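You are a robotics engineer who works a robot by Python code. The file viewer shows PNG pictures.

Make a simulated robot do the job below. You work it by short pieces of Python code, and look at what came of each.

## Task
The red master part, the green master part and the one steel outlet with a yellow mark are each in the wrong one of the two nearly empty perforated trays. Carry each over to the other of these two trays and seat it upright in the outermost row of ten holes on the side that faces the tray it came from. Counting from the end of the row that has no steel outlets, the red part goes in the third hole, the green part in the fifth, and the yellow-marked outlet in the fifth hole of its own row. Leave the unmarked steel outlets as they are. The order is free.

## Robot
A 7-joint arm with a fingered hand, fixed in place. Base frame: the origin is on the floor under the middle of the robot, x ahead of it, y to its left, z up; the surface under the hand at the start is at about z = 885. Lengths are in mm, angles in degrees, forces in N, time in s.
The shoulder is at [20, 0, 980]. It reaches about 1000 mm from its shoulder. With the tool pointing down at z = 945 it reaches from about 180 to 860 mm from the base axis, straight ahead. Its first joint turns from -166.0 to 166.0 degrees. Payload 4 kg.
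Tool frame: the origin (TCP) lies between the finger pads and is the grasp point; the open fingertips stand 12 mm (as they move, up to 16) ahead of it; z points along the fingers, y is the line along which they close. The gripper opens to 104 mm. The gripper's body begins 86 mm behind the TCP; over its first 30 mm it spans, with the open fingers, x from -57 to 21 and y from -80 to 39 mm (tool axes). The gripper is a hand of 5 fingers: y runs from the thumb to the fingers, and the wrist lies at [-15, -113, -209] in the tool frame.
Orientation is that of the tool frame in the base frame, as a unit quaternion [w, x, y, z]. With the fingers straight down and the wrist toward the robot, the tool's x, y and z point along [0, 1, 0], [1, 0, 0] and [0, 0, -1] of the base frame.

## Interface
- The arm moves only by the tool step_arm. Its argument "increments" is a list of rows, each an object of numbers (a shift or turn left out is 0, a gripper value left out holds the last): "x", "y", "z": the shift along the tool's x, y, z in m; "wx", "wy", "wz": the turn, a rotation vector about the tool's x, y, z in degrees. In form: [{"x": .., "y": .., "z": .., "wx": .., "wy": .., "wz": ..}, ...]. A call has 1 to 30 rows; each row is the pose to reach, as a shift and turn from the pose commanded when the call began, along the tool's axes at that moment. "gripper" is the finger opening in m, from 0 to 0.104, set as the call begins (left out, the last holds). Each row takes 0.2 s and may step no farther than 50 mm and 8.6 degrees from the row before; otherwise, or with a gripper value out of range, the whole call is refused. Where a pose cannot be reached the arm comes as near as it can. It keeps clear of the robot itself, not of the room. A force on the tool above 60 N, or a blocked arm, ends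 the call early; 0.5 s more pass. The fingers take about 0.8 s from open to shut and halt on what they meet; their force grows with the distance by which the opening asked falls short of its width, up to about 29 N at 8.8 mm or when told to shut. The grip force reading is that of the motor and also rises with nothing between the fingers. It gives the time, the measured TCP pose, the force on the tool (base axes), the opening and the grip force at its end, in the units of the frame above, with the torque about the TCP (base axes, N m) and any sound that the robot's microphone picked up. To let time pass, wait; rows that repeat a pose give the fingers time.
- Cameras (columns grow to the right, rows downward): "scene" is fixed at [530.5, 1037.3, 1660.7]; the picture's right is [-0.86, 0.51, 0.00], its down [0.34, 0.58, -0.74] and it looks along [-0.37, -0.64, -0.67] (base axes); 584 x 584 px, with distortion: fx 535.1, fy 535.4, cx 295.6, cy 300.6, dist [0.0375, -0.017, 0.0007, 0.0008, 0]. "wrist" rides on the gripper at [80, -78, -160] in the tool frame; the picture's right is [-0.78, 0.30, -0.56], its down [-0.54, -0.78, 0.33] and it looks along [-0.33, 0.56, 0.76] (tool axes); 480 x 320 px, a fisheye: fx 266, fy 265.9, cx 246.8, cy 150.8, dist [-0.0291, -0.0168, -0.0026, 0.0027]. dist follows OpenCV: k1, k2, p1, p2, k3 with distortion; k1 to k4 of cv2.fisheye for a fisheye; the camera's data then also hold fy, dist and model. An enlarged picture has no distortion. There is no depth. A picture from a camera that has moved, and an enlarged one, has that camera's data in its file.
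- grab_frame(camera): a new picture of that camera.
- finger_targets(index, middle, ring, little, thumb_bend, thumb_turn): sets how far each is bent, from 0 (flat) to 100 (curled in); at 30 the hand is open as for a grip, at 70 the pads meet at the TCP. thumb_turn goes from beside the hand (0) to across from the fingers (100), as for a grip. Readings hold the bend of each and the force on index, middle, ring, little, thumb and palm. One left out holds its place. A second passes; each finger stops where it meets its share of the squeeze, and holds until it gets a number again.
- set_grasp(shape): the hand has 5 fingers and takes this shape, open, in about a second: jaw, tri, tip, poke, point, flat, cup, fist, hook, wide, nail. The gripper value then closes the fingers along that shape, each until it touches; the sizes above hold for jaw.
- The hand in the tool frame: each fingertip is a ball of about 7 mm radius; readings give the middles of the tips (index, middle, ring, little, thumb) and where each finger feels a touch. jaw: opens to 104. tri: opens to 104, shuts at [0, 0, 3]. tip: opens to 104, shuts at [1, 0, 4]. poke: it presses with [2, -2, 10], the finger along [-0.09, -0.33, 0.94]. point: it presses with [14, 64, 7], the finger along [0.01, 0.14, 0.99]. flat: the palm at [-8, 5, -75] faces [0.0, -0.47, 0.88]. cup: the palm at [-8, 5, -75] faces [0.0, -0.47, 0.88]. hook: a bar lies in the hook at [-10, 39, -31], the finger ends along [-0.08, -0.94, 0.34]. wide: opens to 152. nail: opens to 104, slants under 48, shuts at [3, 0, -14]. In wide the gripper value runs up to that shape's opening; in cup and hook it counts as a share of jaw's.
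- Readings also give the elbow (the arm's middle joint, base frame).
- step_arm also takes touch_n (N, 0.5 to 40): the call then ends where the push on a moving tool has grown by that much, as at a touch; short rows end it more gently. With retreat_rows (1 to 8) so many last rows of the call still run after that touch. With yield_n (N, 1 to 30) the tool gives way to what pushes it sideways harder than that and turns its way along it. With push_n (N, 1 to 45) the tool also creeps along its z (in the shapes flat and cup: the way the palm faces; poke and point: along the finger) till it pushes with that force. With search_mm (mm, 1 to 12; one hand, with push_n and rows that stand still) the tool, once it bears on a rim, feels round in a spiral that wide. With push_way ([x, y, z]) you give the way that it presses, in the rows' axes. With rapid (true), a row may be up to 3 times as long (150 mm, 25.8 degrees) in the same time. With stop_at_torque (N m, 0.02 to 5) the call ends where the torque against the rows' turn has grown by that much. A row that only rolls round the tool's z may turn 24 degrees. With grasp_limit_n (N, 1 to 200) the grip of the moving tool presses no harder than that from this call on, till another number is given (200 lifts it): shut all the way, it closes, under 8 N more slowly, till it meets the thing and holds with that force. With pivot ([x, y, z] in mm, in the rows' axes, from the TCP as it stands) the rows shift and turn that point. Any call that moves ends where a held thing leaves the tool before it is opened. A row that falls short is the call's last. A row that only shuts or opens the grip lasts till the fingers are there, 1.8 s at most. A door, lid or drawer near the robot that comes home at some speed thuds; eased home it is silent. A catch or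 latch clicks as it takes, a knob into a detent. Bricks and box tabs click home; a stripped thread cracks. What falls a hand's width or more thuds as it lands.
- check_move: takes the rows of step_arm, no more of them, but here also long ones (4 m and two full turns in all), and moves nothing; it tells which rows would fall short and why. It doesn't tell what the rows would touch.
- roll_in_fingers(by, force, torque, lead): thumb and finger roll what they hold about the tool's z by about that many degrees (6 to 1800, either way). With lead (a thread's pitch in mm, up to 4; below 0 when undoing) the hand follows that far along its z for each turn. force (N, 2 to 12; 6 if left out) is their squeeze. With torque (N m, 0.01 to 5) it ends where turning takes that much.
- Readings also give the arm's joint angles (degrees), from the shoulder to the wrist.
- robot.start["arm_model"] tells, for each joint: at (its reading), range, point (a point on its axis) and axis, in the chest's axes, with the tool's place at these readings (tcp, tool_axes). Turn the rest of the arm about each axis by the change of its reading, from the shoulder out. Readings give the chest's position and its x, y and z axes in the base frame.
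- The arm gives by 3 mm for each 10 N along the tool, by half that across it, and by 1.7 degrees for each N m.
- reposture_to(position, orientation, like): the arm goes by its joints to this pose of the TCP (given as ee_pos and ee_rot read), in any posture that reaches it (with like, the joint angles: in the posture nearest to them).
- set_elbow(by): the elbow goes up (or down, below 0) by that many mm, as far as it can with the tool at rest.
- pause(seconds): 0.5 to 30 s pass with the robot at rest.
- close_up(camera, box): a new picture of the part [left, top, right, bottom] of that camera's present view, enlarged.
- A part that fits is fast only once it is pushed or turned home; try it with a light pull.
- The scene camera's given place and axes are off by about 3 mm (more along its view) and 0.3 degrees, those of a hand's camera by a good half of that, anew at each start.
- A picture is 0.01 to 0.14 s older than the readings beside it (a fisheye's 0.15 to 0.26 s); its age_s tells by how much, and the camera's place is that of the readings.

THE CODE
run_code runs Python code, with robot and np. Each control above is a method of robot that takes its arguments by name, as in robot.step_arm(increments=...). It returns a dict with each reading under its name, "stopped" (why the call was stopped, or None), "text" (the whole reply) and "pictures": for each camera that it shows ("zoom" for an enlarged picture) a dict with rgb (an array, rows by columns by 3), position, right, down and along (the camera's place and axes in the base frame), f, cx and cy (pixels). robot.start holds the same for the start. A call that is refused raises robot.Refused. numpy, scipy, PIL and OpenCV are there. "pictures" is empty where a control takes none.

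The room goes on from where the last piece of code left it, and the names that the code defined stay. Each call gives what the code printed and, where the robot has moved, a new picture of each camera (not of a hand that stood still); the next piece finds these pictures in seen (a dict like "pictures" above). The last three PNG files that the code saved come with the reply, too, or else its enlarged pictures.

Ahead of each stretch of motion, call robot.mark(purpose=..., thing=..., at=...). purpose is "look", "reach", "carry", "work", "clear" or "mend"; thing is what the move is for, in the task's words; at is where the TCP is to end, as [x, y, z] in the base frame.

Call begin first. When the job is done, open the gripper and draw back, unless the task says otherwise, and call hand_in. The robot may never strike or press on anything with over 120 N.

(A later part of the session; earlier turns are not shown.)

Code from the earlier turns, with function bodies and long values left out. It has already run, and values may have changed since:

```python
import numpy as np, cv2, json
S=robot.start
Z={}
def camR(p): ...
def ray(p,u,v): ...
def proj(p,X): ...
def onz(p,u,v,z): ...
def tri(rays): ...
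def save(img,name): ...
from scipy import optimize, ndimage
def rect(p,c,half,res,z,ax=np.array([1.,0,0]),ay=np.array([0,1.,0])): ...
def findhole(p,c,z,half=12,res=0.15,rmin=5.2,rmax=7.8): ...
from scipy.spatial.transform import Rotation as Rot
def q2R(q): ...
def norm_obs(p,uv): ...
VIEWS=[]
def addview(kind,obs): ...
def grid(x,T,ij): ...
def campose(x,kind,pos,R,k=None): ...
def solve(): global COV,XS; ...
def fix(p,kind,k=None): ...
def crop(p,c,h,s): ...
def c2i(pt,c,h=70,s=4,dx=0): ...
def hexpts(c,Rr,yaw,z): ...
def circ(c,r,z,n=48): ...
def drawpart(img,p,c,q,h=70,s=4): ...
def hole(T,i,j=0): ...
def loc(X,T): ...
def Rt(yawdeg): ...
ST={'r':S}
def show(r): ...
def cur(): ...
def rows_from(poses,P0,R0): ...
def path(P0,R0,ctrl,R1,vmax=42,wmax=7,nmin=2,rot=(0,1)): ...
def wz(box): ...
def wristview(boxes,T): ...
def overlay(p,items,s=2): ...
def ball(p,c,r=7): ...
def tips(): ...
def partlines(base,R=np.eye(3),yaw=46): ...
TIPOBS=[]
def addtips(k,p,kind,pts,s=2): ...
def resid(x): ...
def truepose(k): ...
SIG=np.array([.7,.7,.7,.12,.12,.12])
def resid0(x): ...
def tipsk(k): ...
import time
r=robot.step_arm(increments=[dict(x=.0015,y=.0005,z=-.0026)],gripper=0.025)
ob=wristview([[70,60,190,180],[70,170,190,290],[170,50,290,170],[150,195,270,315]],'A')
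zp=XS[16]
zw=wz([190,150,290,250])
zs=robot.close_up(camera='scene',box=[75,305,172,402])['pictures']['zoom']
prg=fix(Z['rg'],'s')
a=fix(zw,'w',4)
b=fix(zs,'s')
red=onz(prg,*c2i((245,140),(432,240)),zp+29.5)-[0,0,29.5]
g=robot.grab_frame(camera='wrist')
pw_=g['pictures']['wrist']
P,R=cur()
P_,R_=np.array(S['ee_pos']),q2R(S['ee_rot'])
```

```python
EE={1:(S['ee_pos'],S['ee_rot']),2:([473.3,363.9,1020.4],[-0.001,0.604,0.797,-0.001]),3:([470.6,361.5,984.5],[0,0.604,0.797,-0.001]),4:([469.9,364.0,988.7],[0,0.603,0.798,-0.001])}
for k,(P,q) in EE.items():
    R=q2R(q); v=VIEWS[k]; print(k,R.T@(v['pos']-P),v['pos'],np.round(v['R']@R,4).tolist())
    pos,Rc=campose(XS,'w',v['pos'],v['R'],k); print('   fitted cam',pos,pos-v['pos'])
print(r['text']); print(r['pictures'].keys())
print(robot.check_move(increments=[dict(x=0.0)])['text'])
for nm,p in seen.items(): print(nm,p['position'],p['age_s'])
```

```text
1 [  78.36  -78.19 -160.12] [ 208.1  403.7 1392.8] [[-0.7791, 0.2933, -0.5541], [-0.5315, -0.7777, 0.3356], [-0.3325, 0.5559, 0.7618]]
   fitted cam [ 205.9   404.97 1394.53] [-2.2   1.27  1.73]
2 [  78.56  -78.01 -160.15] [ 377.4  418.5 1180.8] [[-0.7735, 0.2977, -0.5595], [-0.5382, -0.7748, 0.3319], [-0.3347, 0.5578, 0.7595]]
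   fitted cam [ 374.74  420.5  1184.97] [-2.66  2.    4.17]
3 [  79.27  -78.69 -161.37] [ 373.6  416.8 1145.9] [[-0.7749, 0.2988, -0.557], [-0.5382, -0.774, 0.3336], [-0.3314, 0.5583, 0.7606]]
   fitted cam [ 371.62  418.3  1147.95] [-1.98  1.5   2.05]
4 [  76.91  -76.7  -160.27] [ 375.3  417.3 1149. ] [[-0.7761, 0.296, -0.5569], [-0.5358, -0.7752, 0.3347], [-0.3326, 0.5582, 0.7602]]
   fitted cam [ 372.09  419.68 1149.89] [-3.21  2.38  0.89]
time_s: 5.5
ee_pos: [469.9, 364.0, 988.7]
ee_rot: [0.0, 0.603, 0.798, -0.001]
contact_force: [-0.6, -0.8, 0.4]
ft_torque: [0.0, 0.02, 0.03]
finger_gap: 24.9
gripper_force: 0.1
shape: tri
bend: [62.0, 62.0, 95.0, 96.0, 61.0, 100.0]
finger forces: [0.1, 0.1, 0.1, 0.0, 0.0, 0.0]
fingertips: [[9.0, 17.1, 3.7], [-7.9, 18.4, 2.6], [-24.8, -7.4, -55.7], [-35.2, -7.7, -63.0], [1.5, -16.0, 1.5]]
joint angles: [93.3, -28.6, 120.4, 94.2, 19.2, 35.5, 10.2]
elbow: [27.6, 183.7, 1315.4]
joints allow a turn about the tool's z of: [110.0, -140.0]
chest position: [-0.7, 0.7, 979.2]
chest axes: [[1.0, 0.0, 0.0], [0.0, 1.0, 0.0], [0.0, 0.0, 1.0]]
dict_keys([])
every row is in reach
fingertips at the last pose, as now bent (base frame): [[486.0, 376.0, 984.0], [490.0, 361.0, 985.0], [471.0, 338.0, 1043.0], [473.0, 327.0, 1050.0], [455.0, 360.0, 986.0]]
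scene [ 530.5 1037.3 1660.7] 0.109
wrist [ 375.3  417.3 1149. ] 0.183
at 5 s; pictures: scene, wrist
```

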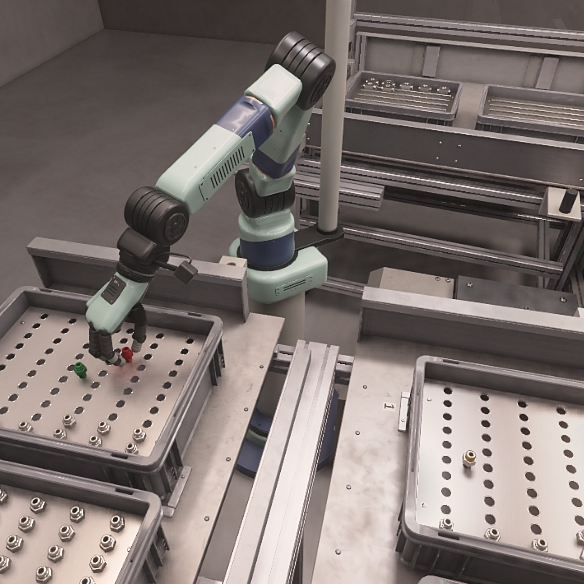

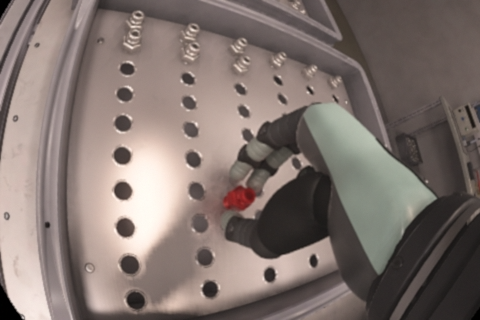

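```python
Rm=np.mean([VIEWS[k]['R']@q2R(EE[k][1]) for k in EE],0); U,_,Vt=np.linalg.svd(Rm); Rm=U@Vt
tm=np.array([79.3,-78,-160.2])
TIPS34=np.array([[8.9,23.9,4.0],[-7.9,23.9,4.4],[0.7,-24.7,2.6]])
# re-express tip observations in the tool frame
TO=[]
for k,kind,pos,R,t,d in TIPOBS:
    P,q=EE[k]; TO.append((k,kind,q2R(q).T@(t-np.array(P)),d))
sc=VIEWS[0]
def toolpose(x,k):
    v=VIEWS[k]; R0=v['R'].T@Rm; P0=np.array(EE[k][0],float); e=x[21+6*k:27+6*k]
    return P0+e[:3],Rot.from_rotvec(np.radians(e[3:])).as_matrix()@R0
def wcam(x,P,R):
    return P+R@(tm+Rm.T@x[6:9]),Rot.from_rotvec(np.radians(x[9:12])).as_matrix()@Rm@R.T
def scam(x): return sc['pos']+sc['R'].T@x[0:3],Rot.from_rotvec(np.radians(x[3:6])).as_matrix()@sc['R']
def cam(x,kind,k): return scam(x) if kind=='s' else wcam(x,*toolpose(x,k))
def resid(x):
    r=[x[0:3]/np.array([2,2,4.]),x[3:6]/0.25,x[6:9]/np.array([1.2,1.2,2.5]),x[9:12]/0.15,x[21:27]]
    for k,v in enumerate(VIEWS):
        pos,R=cam(x,v['kind'],k)
        c=(grid(x,v['T'],v['ij'])-pos)@R.T; dist=np.linalg.norm(c,axis=1)[:,None]
        r.append(((c/dist-v['d'])*dist/0.15).ravel())
        if k:
            P,Rr=toolpose(x,k); e=x[21+6*k:27+6*k]
            r+= [e[:3]/1.0,e[3:]/0.15,(P+Rr@tm-v['pos'])/1.1,np.degrees(Rot.from_matrix(Rr@q2R(EE[k][1]).T).as_rotvec())/0.18]
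    for k,kind,t,d in TO:
        P,Rr=toolpose(x,k); pos,R=cam(x,kind,k); c=R@(P+Rr@t-pos); dist=np.linalg.norm(c); r.append((c/dist-d)*dist/0.5)
    return np.concatenate(r)
def fix(p,kind,k=None):
    if kind=='w' and k is None:
        R=camR(p).T@Rm; pos,Rc=wcam(XS,np.array(p['position'])-R@tm,R)
    else: pos,Rc=cam(XS,kind,k)
    q=dict(p); q['position']=pos; q['right'],q['down'],q['along']=Rc; return q
def truepose(k): return toolpose(XS,k)
solve(); zp=XS[16]
prg=fix(Z['rg'],'s'); a=fix(zw,'w',4); b=fix(zs,'s')
red=onz(prg,*c2i((245,140),(432,240)),zp+29.5)-[0,0,29.5]; print(red)
for k in (2,3,4):
    P,R=truepose(k); print(k,P,'red in tool',R.T@(red-P),np.degrees(Rot.from_matrix(R@Rt(16).T).as_rotvec()))
save(np.hstack([overlay(a,partlines(red)+[(ball(a,t),(255,255,0)) for t in tipsk(4)])[:900,200:800],overlay(b,partlines(red)+[(ball(b,t),(255,255,0)) for t in tipsk(4)])[100:1000,300:950]]),'t.png')
```

```text
cost 48.420945986917445 822
scene [-3.6  -1.8   0.98  0.01  0.09  0.15] wrist [-0.32 -0.08 -3.98  0.    0.06  0.03] [0.27 0.35 0.53 0.07 0.07 0.09]
grid [364.63 372.41  44.65 686.28 967.43  46.97  46.96  25.47  57.14] 
 sd [0.43 0.46 1.02 1.09 0.56 0.1  0.1  0.06 0.13]
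[[ 0.    0.   -0.   -0.    0.    0.  ]
 [-0.74 -1.34 -0.99 -0.04  0.01  0.06]
 [ 0.3  -0.    2.17  0.08 -0.05  0.03]
 [-0.2   0.48  0.7   0.03  0.02 -0.05]
 [ 0.87 -0.28 -1.6   0.02  0.05 -0.02]]
[471.2  363.59 967.43]
2 [ 473.6   363.9  1022.57] red in tool [ 0.47 -2.29 55.14] [-0.14  0.07 -0.2 ]
3 [470.4  361.98 985.2 ] red in tool [ 1.35  1.24 17.76] [-0.08  0.1  -0.2 ]
4 [470.77 363.72 987.1 ] red in tool [-0.24  0.41 19.67] [-0.05  0.08 -0.17]
at 5 s; pictures: t.png
```

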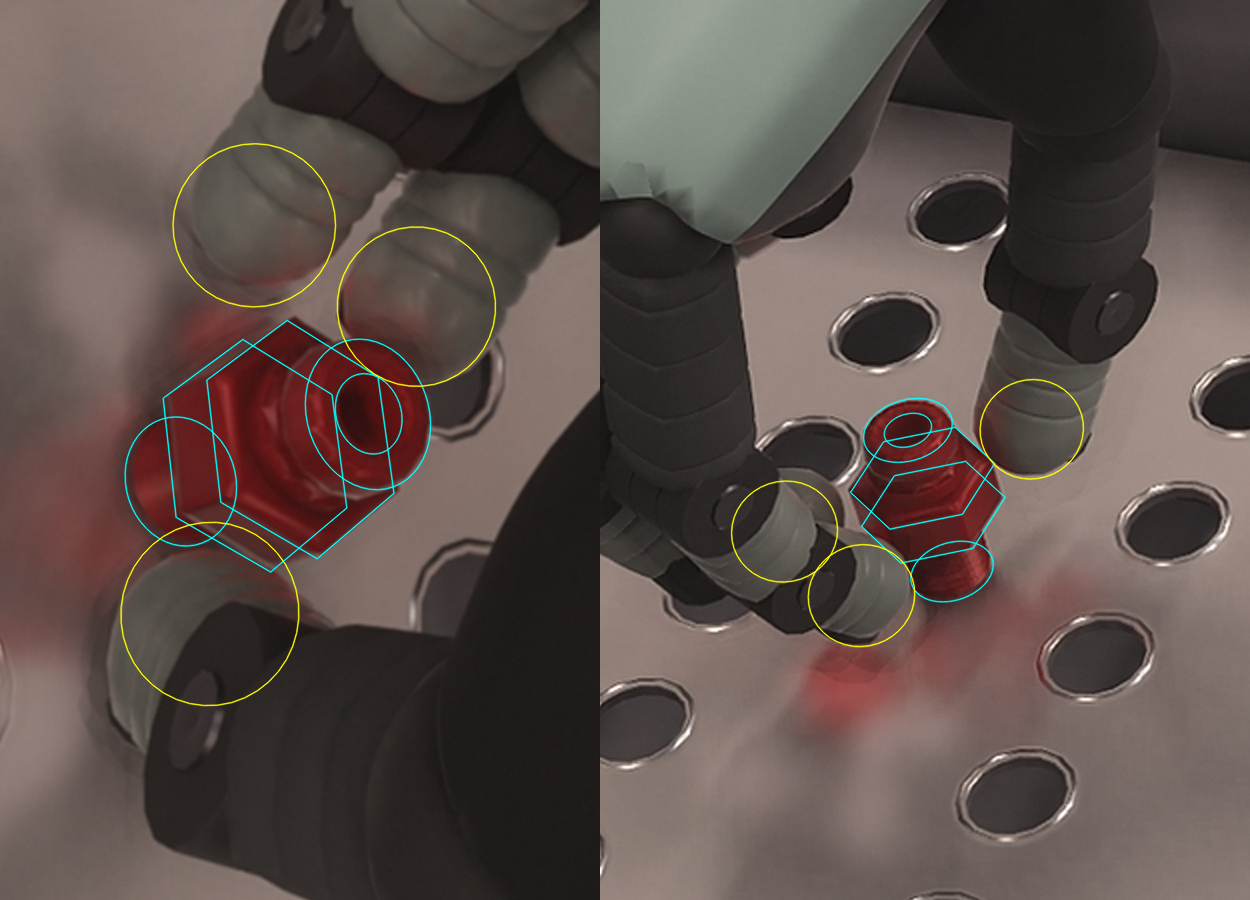

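```python
robot.mark(purpose='reach',thing='red master part',at=[470.8,363.7,987.1])
r=robot.step_arm(increments=[dict(x=0.0)],gripper=0.0,grasp_limit_n=7); show(r)
time.sleep(0.5)
zw=wz([190,150,290,250]); zs=robot.close_up(camera='scene',box=[75,305,172,402])['pictures']['zoom']
a=fix(zw,'w',4); b=fix(zs,'s')
save(np.hstack([overlay(a,partlines(red)+[(ball(a,t),(255,255,0)) for t in tipsk(4)])[:900,200:800],overlay(b,partlines(red)+[(ball(b,t),(255,255,0)) for t in tipsk(4)])[100:1000,300:950]]),'t.png')
```

```text
stopped None
time_s 6.7
ee_pos [469.7, 363.4, 989.0]
ee_rot [0.0, 0.599, 0.801, 0.001]
contact_force [-0.1, -0.6, -0.1]
ft_torque [0.0, 0.02, 0.02]
finger_gap 9.9
gripper_force 4.8
bend [66.0, 65.0, 97.0, 98.0, 66.0, 100.0]
finger forces [1.3, 4.4, 0.0, 0.0, 5.3, 0.0]
fingertips [[7.6, 11.8, 4.5], [-8.6, 12.2, 5.2], [-25.0, -6.9, -57.6], [-36.1, -8.6, -64.5], [0.8, -14.3, 2.7]]
joint angles [93.4, -28.3, 120.7, 94.3, 19.3, 35.4, 9.7]
elbow [31.2, 178.9, 1314.9]
* mean force [0.18, 0.04, 0.63]
* touch [[4.1, 6.8, 3.5], [-7.3, 8.2, 3.7], None, None, [-1.1, -7.9, 3.0]]
* joints allow a turn about the tool's z of [110.0, -140.0]
at 7 s; pictures: scene, wrist, t.png
```

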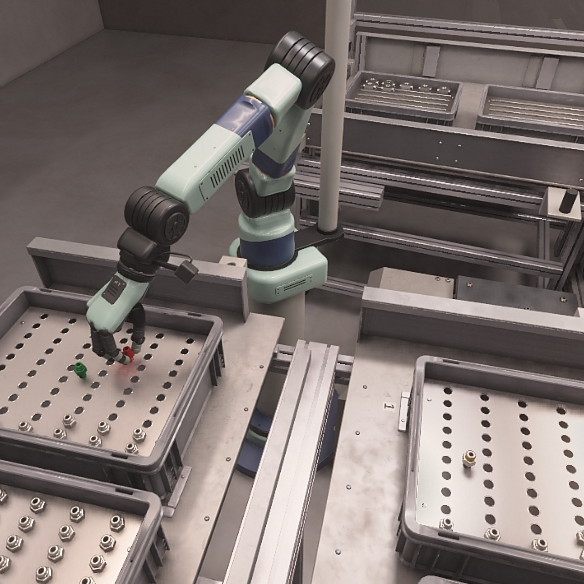

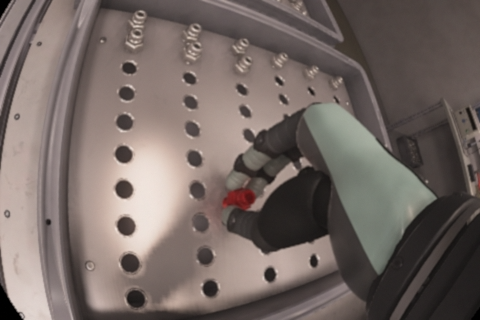

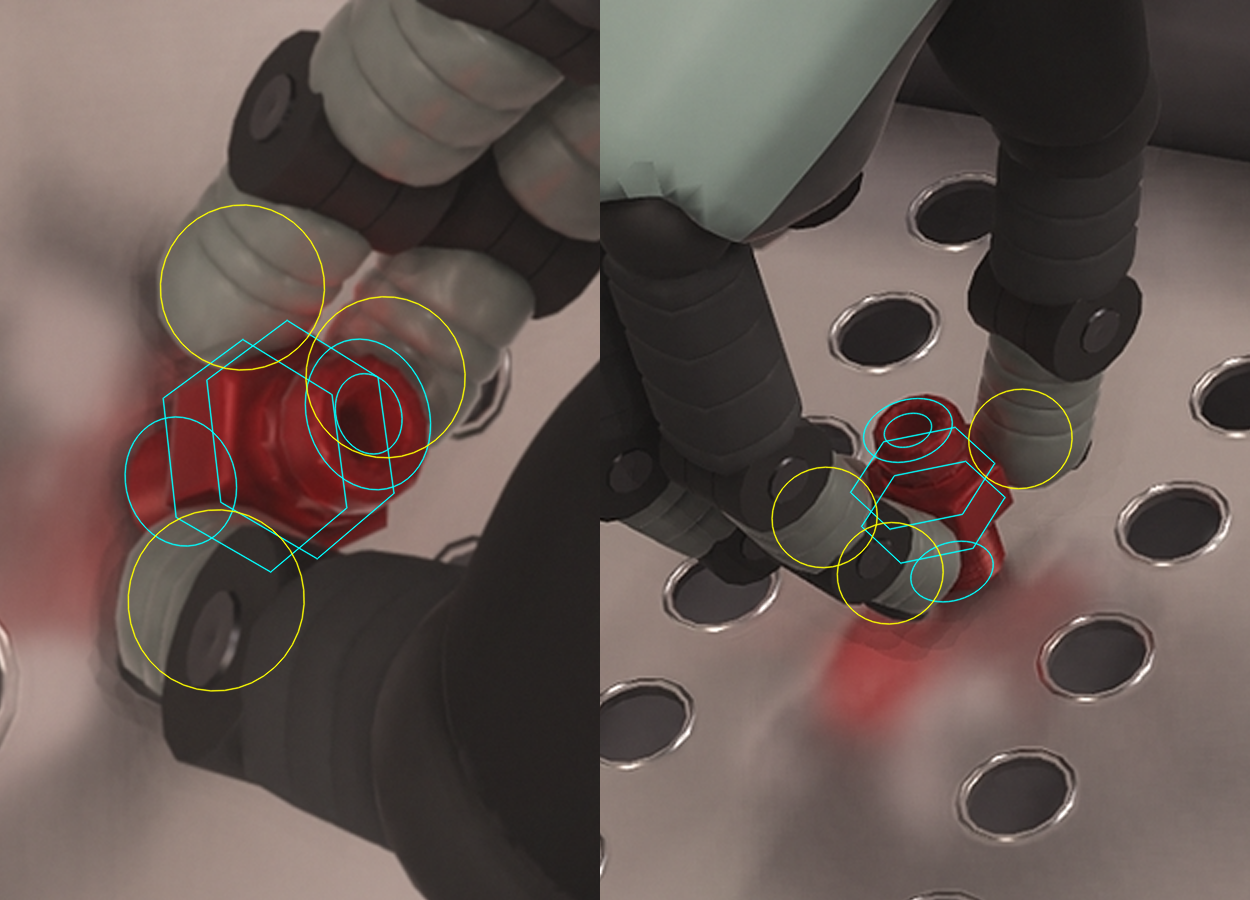

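```python
def newview(T,boxes):
    ob=wristview(boxes,T); addview('w',ob); k=len(VIEWS)-1; EE[k]=(ST['r']['ee_pos'],ST['r']['ee_rot']); solve(); return k
BOX=[[70,60,190,180],[70,170,190,290],[170,50,290,170],[150,195,270,315]]
k=newview('A',BOX); zp=XS[16]
P,R=truepose(k); print(k,P,np.degrees(Rot.from_matrix(R@Rt(16).T).as_rotvec()))
def bright(img,g=0.6): return (255*(img/255.)**g).astype(np.uint8)
zw=wz([200,160,280,240]); zs=robot.close_up(camera='scene',box=[105,330,155,380])['pictures']['zoom']
save(bright(cv2.resize(zw['rgb'],None,fx=2,fy=2,interpolation=cv2.INTER_CUBIC)),'t.png')
save(bright(cv2.resize(zs['rgb'],None,fx=1.5,fy=1.5,interpolation=cv2.INTER_CUBIC)),'t2.png')
```

```text
15 mean offset [0.06 0.11 0.  ] sd [0.29 0.24 0.  ] r 6.646228131609738
cost 52.1408004741286 879
scene [-3.72 -2.04  1.55  0.01  0.1   0.15] wrist [-0.33 -0.1  -3.82  0.02  0.06  0.03] [0.26 0.34 0.52 0.07 0.06 0.08]
grid [364.65 372.36  44.9  685.94 967.8   46.97  46.97  25.45  57.09] 
 sd [0.4  0.44 1.01 1.07 0.52 0.1  0.1  0.06 0.12]
[[ 0.    0.   -0.    0.   -0.    0.  ]
 [-0.65 -1.36 -0.86 -0.04  0.    0.08]
 [ 0.23 -0.04  2.49  0.08 -0.06  0.05]
 [-0.26  0.44  1.04  0.04  0.01 -0.03]
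 [ 0.81 -0.31 -1.25  0.02  0.05 -0.  ]
 [ 0.12  0.51 -1.6   0.03 -0.03 -0.05]]
5 [469.82 363.91 987.4 ] [-0.03  0.06  0.33]
at 7 s; pictures: t.png, t2.png
```

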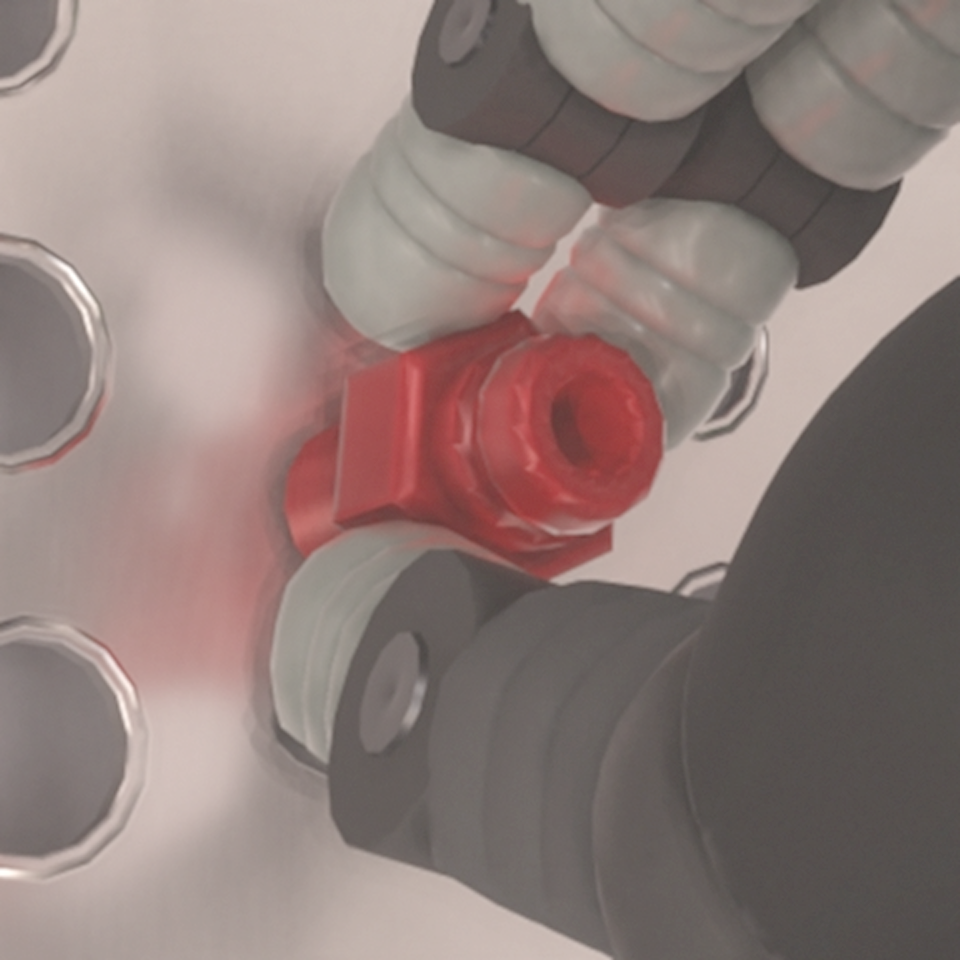

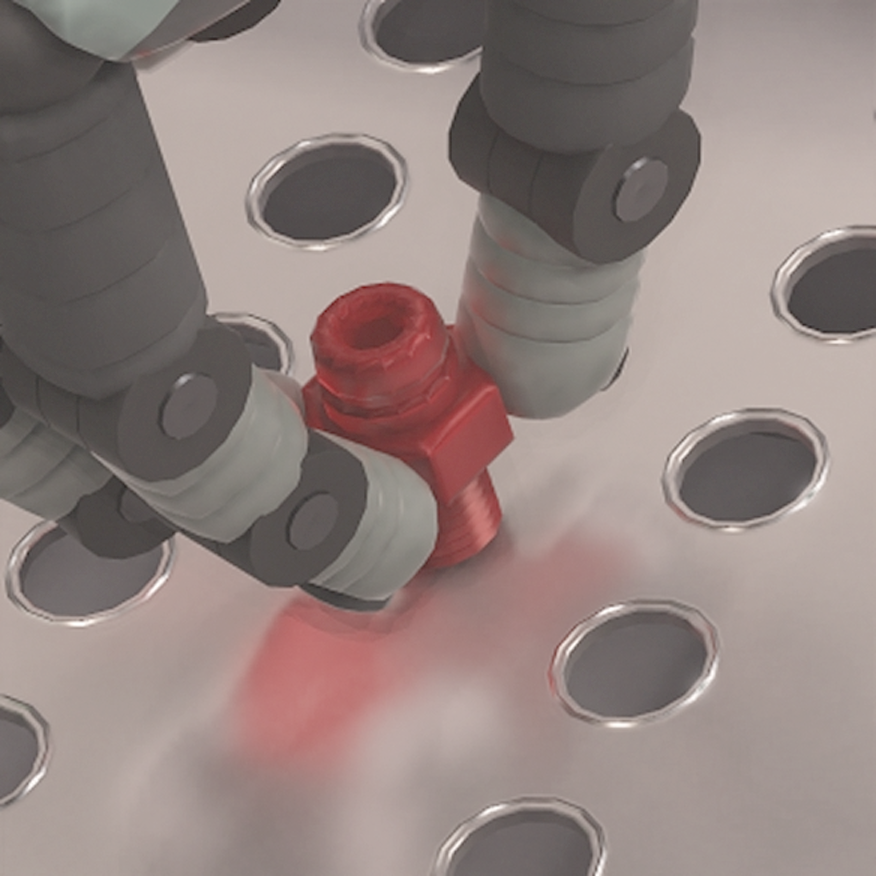

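```python
HB,HT,TOP,RH,RS=12.6,19.7,29.5,9.84,5.65
def partR(q): return Rot.from_rotvec(np.radians([q[3],q[4],0])).as_matrix()
def fitpart(views,base0,yaw0,prior_tilt=10):
    # q: hexagon-centre xyz, tilt x,y, yaw
    def model(q):
        R=partR(q); base=q[:3]-R@[0,0,16.]
        return base,R
    def f(q):
        base,R=model(q); r=[q[3]/prior_tilt*.3,q[4]/prior_tilt*.3]+list((q[:3]-base0-[0,0,16.])/10*.3)
        for p,s,o in views:
            sc_=np.linalg.norm(base-p['position'])/p['f']/s
            P=lambda X:(proj(p,base+X@R.T)+.5)*s-.5
            if 'top' in o: r+=list((P(np.array([[0,0,TOP]]))[0]-o['top'])*sc_)
            for key,z in (('hb',HB),('ht',HT)):
                uv=P(hexpts((0,0),RH,q[5],z))
                for a in o.get(key,[]):
                    d=uv-a; r+=list(d[np.argmin(np.linalg.norm(d,axis=1))]*sc_)
            if o.get('stem'):
                hull=cv2.convexHull(np.r_[P(circ((0,0),RS,0.3,120)),P(circ((0,0),RS,HB,120))].astype(np.float32))
                for a in o['stem']: r.append(cv2.pointPolygonTest(hull,(float(a[0]),float(a[1])),True)*sc_)
        return np.array(r)
    s=optimize.least_squares(f,np.r_[base0+[0,0,16.],0.1,0.1,yaw0],diff_step=None,jac=lambda q:np.array([(f(q+d)-f(q-d))/0.04 for d in np.eye(6)*0.02]).T)
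    base,R=model(s.x); sd=np.sqrt(np.diag(np.linalg.inv(s.jac.T@s.jac)))*0.25
    print('fit',s.x,'sd',sd,'rms',np.sqrt(np.mean(s.fun**2)),'base',base)
    return base,R,s.x[5]
a=fix(zw,'w',k); b=fix(zs,'s')
ow=dict(top=(595,421),hb=[(346,378),(334,523)],ht=[(404,352),(398,503),(520,310),(611,550)],stem=[(287,495),(292,465),(296,540),(310,441)])
os_=dict(top=(375,324),ht=[(497,385),(428,455),(301,388),(455,325)],hb=[(514,435),(443,503)],stem=[(501,515),(480,552),(450,566)])
fitpart([(a,2,ow)],red,36); fitpart([(b,1.5,os_)],red,36)
base,Rp,yw=fitpart([(a,2,ow),(b,1.5,os_)],red,36)
P,R=truepose(k); INH=(R.T@(base-P),R.T@Rp[:,2]); print('stem end in tool',INH[0],'axis',INH[1]*100)
save(np.hstack([bright(overlay(a,partlines(base,Rp,yw)))[200:700,200:750],bright(overlay(b,partlines(base,Rp,yw),1.5))[170:670,200:650]]),'t.png')
```

```text
fit [470.45 362.59 982.52   0.6    1.05  33.81] sd [0.88 0.47 1.51 0.54 0.74 0.68] rms 0.10113586160303605 base [470.16 362.75 966.53]
fit [468.93 357.42 978.34   1.04   1.06  31.23] sd [0.42 4.12 4.2  0.8  0.62 0.75] rms 0.31692476519829327 base [468.63 357.71 962.35]
fit [469.54 363.01 983.99   0.33   0.8   32.69] sd [0.07 0.09 0.14 0.41 0.46 0.5 ] rms 0.27566857281896284 base [469.31 363.1  967.99]
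stem end in tool [-0.63 -0.69 19.4 ] axis [ -0.96   1.08 -99.99]
at 7 s; pictures: t.png
```

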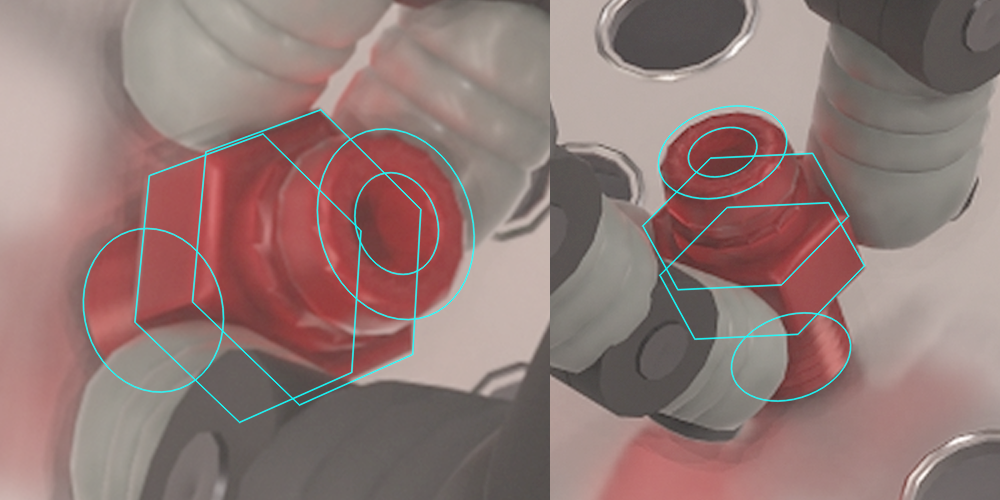

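```python
ps=fix(S['pictures']['scene'],'s'); pw0=fix(S['pictures']['wrist'],'w',1)
save(cv2.resize(S['pictures']['wrist']['rgb'],None,fx=2.5,fy=2.5,interpolation=cv2.INTER_CUBIC),'t.png')
for z in (880,920,960,1000):
    print(z,[np.round(proj(pw0,onz(ps,*uv,z))[0]*2.5) for uv in ((298,341),(310,349),(338,346),(246,271),(363,288))])
print(hole('B',2))
```

```text
880 [array([206., 674.]), array([166., 664.]), array([120., 706.]), array([491., 811.]), array([213., 920.])]
920 [array([174., 631.]), array([134., 619.]), array([ 87., 662.]), array([469., 784.]), array([177., 894.])]
960 [array([139., 578.]), array([100., 565.]), array([ 51., 609.]), array([441., 751.]), array([135., 859.])]
1000 [array([102., 514.]), array([ 64., 500.]), array([ 13., 545.]), array([407., 708.]), array([ 87., 813.])]
[ 79.62 723.14 967.8 ]
at 7 s; pictures: t.png
```

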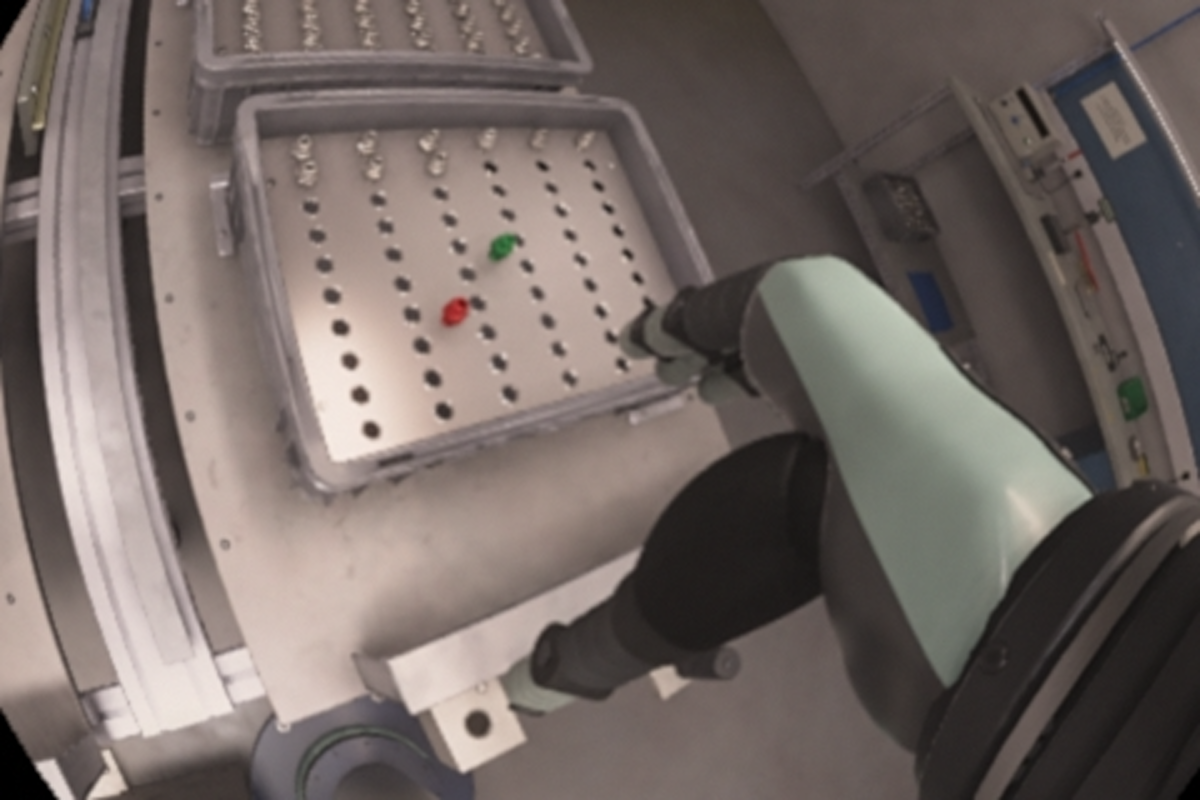

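```python
def tool_for(basept,yawdeg,INH):
    R=Rt(yawdeg); ax=R@INH[1]; v=np.cross(ax,[0,0,1.]); R=Rot.from_rotvec(v/np.linalg.norm(v)*np.arcsin(np.linalg.norm(v))).as_matrix()@R
    return basept-R@INH[0],R
P0,R0=truepose(k)
T1,R1=tool_for(hole('B',2)+[0,0,12],76,INH)
poses=path(P0,R0,[P0+[0,0,90],P0+[-30,28,130],T1+[30,-28,120],T1+[0,0,80],T1],R1,vmax=46,rot=(.08,.88))
for P,R in poses: print(np.round(P),np.round(loc(P,'A')[1]),np.round(loc(P,'B')[1]))
rows=rows_from(poses,P0,R0)
c=robot.check_move(increments=rows); print(c['text'])
assert 'every row is in reach' in c['text']
robot.mark(purpose='carry',thing='red master part',at=[float(v) for v in T1])
r=robot.step_arm(increments=rows); show(r)
```

```text
[470. 364. 992.] -83.0 -530.0
[ 469.  364. 1003.] -82.0 -530.0
[ 466.  367. 1022.] -78.0 -526.0
[ 457.  376. 1043.] -65.0 -513.0
[ 439.  392. 1061.] -41.0 -488.0
[ 415.  414. 1074.] -9.0 -456.0
[ 388.  439. 1084.] 29.0 -419.0
[ 358.  467. 1091.] 69.0 -378.0
[ 326.  496. 1095.] 112.0 -335.0
[ 294.  526. 1097.] 157.0 -291.0
[ 260.  557. 1098.] 202.0 -246.0
[ 228.  587. 1097.] 246.0 -201.0
[ 196.  616. 1093.] 290.0 -158.0
[ 166.  644. 1088.] 331.0 -117.0
[ 138.  669. 1080.] 368.0 -79.0
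[ 114.  692. 1068.] 401.0 -47.0
[  95.  709. 1053.] 427.0 -21.0
[  84.  720. 1033.] 442.0 -5.0
[  80.  723. 1015.] 448.0 -0.0
[  79.  724. 1003.] 449.0 1.0
[ 79. 724. 999.] 449.0 1.0
every row is in reach
fingertips at the last pose, as now bent (base frame): [[75.0, 737.0, 995.0], [92.0, 734.0, 995.0], [102.0, 711.0, 1058.0], [112.0, 707.0, 1064.0], [76.0, 711.0, 996.0]]
stopped stopped in row 10: the held thing left the tool; the commanded pose is now the measured one
time_s 9.0
ee_pos [361.1, 462.7, 1091.9]
ee_rot [0.004, 0.471, 0.882, 0.003]
contact_force [0.2, 1.1, -0.7]
ft_torque [-0.05, -0.04, 0.0]
finger_gap 0.0
gripper_force 2.9
bend [70.0, 70.0, 95.0, 97.0, 70.0, 100.0]
finger forces [0.1, 0.0, 0.0, 0.0, 0.1, 0.1]
fingertips [[8.9, 6.6, 4.0], [-8.8, 5.2, 5.0], [-24.5, -6.3, -55.0], [-35.6, -7.8, -62.6], [0.0, -8.2, 2.7]]
joint angles [76.8, -22.1, 117.6, 84.5, 13.5, 48.0, 9.6]
elbow [-10.8, 137.6, 1331.7]
* joints allow a turn about the tool's z of [100.0, -120.0]
* heard thud
* stopped in row 10 the held thing left the tool; the commanded pose is now the measured one
at 9 s; pictures: scene, wrist
```

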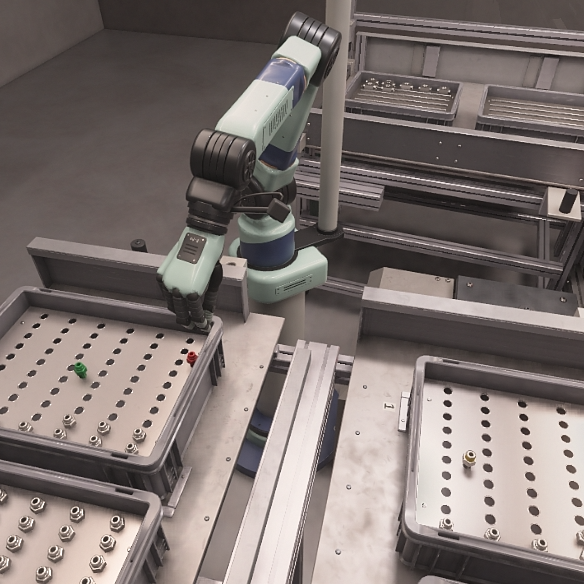

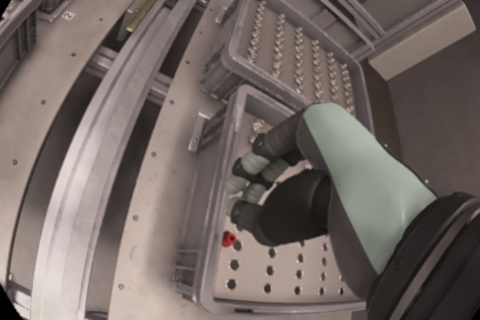

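```python
print(r['text'])
time.sleep(2)
zs=robot.close_up(camera='scene',box=[140,315,237,412])['pictures']['zoom']
zw=wz([180,185,290,295])
save(bright(cv2.resize(zs['rgb'],None,fx=1.5,fy=1.5,interpolation=cv2.INTER_CUBIC),.8),'t.png')
save(bright(cv2.resize(zw['rgb'],None,fx=2,fy=2,interpolation=cv2.INTER_CUBIC),.8),'t2.png')
```

```text
time_s: 9.0
ee_pos: [361.1, 462.7, 1091.9]
ee_rot: [0.004, 0.471, 0.882, 0.003]
contact_force: [0.2, 1.1, -0.7]
ft_torque: [-0.05, -0.04, 0.0]
finger_gap: 0.0
gripper_force: 2.9
shape: tri
bend: [70.0, 70.0, 95.0, 97.0, 70.0, 100.0]
finger forces: [0.1, 0.0, 0.0, 0.0, 0.1, 0.1]
fingertips: [[8.9, 6.6, 4.0], [-8.8, 5.2, 5.0], [-24.5, -6.3, -55.0], [-35.6, -7.8, -62.6], [0.0, -8.2, 2.7]]
joint angles: [76.8, -22.1, 117.6, 84.5, 13.5, 48.0, 9.6]
elbow: [-10.8, 137.6, 1331.7]
joints allow a turn about the tool's z of: [100.0, -120.0]
chest position: [-0.9, 0.9, 979.2]
chest axes: [[1.0, 0.0002, 0.0001], [-0.0002, 1.0, -0.0002], [-0.0001, 0.0002, 1.0]]
heard: thud
stopped in row 10: the held thing left the tool; the commanded pose is now the measured one
at 9 s; pictures: t.png, t2.png
```

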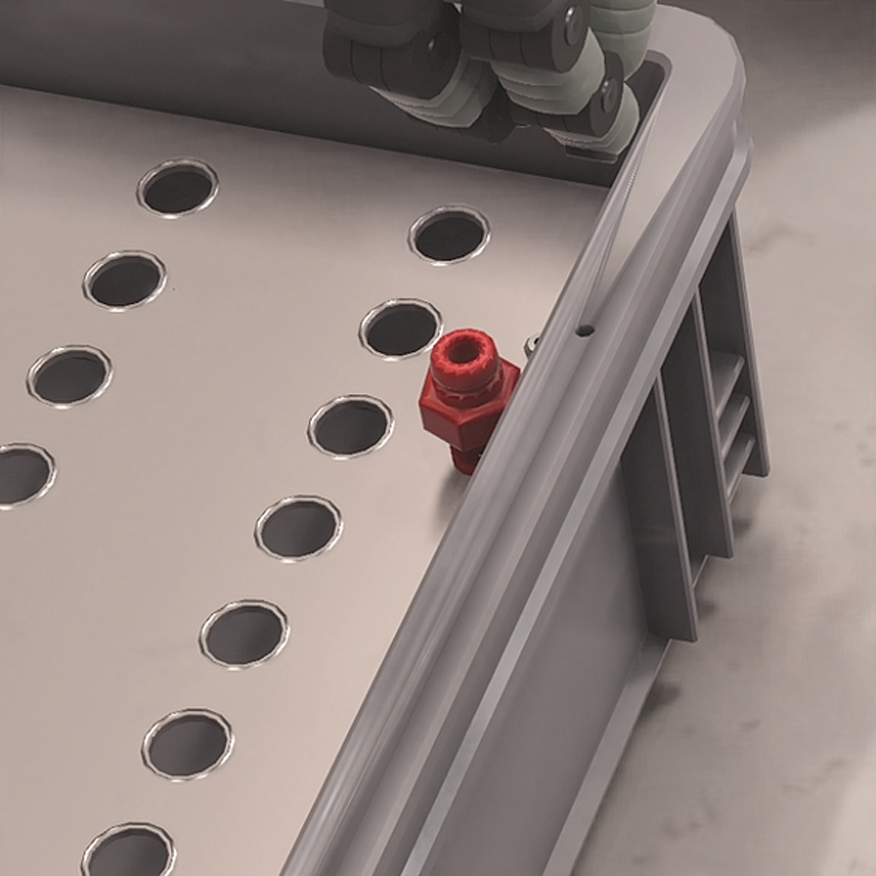

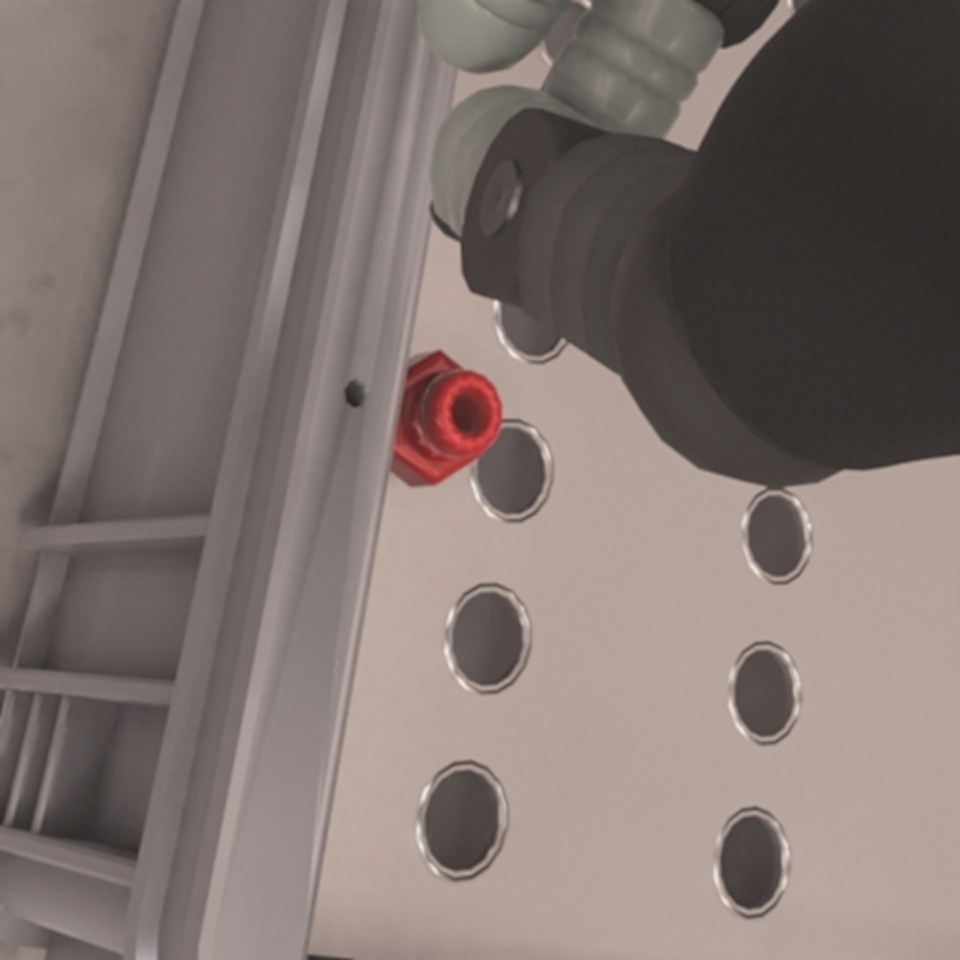

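```python
k=newview('A',[[200,215,300,315],[270,220,370,320]]); zp=XS[16]
a=fix(zw,'w',k); b=fix(zs,'s')
print(tri([ray(a,468/2,413/2),ray(b,463/1.5,349/1.5)]))
t=onz(b,463/1.5,349/1.5,zp+TOP); print(t,loc(t,'A'))
ow=dict(top=(468,413),ht=[(441,351),(434,484)],hb=[(413,486)])
os_=dict(top=(463,349),ht=[(420,400),(459,424),(507,402),(521,371)],hb=[(424,429),(464,453)],stem=[(452,455),(456,468),(468,475)])
best=None
for y0 in (5,25,45):
    print(y0); base,Rp,yw=fitpart([(a,2,ow),(b,1.5,os_)],t-[0,0,TOP],y0)
base,Rp,yw=fitpart([(a,2,ow),(b,1.5,os_)],t-[0,0,TOP],25)
save(np.hstack([bright(overlay(a,partlines(base,Rp,yw)))[200:700,200:750],bright(overlay(b,partlines(base,Rp,yw),1.5))[170:670,250:700]]),'t.png')
# wall: inner top edge of the rim, seen by both cameras
print('rim hole',loc(tri([ray(a,355/2,394/2),ray(b,585/1.5,330/1.5)])[0],'A'))
for z in (36,38,40):
    print(z,[loc(onz(a,u/2,v/2,zp+z),'A')[:2] for u,v in ((425,265),(392,455),(340,740))],[loc(onz(b,u/1.5,v/1.5,zp+z),'A')[:2] for u,v in ((590,225),(480,460),(400,625))])
```

```text
numpy/_core/fromnumeric.py:3860: RuntimeWarning: Mean of empty slice.
  return _methods._mean(a, axis=axis, dtype=dtype,
numpy/_core/_methods.py:144: RuntimeWarning: invalid value encountered in scalar divide
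  ret = ret.dtype.type(ret / rcount)
numpy/_core/_methods.py:222: RuntimeWarning: Degrees of freedom <= 0 for slice
  ret = _var(a, axis=axis, dtype=dtype, out=out, ddof=ddof,
numpy/_core/_methods.py:180: RuntimeWarning: invalid value encountered in divide
  arrmean = um.true_divide(arrmean, div, out=arrmean,
numpy/_core/_methods.py:214: RuntimeWarning: invalid value encountered in scalar divide
  ret = ret.dtype.type(ret / rcount)
0 mean offset nan sd nan r nan
Traceback (most recent call last):
  File "code28", line 2, in <module>
    k=newview('A',[[200,215,300,315],[270,220,370,320]]); zp=XS[16]
  File "code23", line 3, in newview
    ob=wristview(boxes,T); addview('w',ob); k=len(VIEWS)-1; EE[k]=(ST['r']['ee_pos'],ST['r']['ee_rot']); solve(); return k
                           ~~~~~~~^^^^^^^^
  File "code8", line 6, in addview
    p=obs[0][3]
      ~~~^^^
IndexError: list index out of range
at 9 s; pictures: 070_zoom.png, 071_zoom.png
```

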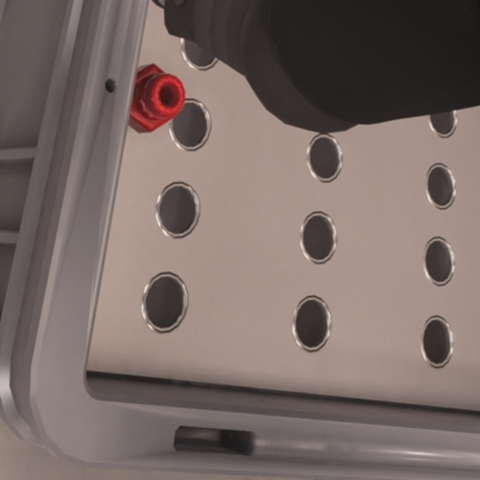

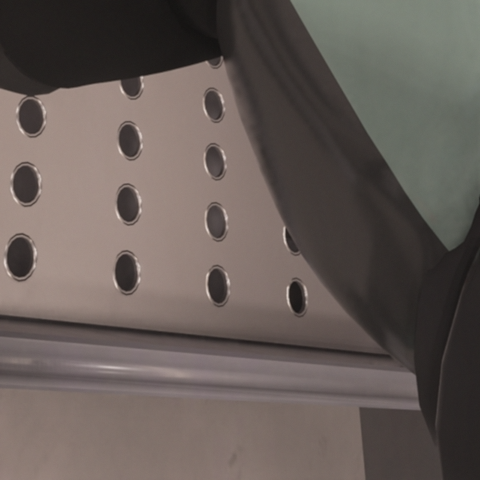

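```python
pf=fix(zw,'w'); print('before',loc(onz(pf,463/2,820/2,zp),'A'),zw['position'],zw['age_s'])
r=robot.pause(seconds=0.5); show(r)
zs=robot.close_up(camera='scene',box=[140,315,237,412])['pictures']['zoom']
zw=wz([180,185,290,295]); print(zw['position'])
save(np.hstack([bright(cv2.resize(zw['rgb'],None,fx=2,fy=2,interpolation=cv2.INTER_CUBIC),.8)[:876,:700],bright(cv2.resize(zs['rgb'],None,fx=1.5,fy=1.5,interpolation=cv2.INTER_CUBIC),.8)[:,:700]]),'t.png')
```

```text
before [ -3.31 -13.42   0.  ] [ 251.4  485.4 1251.5] 0.192
stopped None
time_s 9.6
ee_pos [361.8, 461.6, 1090.9]
ee_rot [0.004, 0.473, 0.881, 0.003]
contact_force [0.4, 0.9, -0.1]
ft_torque [-0.01, 0.01, 0.02]
finger_gap 0.0
gripper_force 7.5
bend [71.0, 71.0, 97.0, 98.0, 70.0, 100.0]
finger forces [0.1, 0.0, 0.1, 0.0, 0.0, 0.0]
fingertips [[8.8, 4.3, 3.8], [-8.7, 1.9, 4.9], [-25.6, -6.7, -59.0], [-35.6, -7.7, -65.5], [0.2, -4.1, 3.3]]
joint angles [76.8, -22.2, 117.5, 84.5, 13.4, 48.1, 9.7]
elbow [-12.9, 138.7, 1334.6]
* mean force [-0.01, 0.04, -0.03]
[ 251.6  484.7 1251.4]
at 10 s; pictures: scene, wrist, t.png
```

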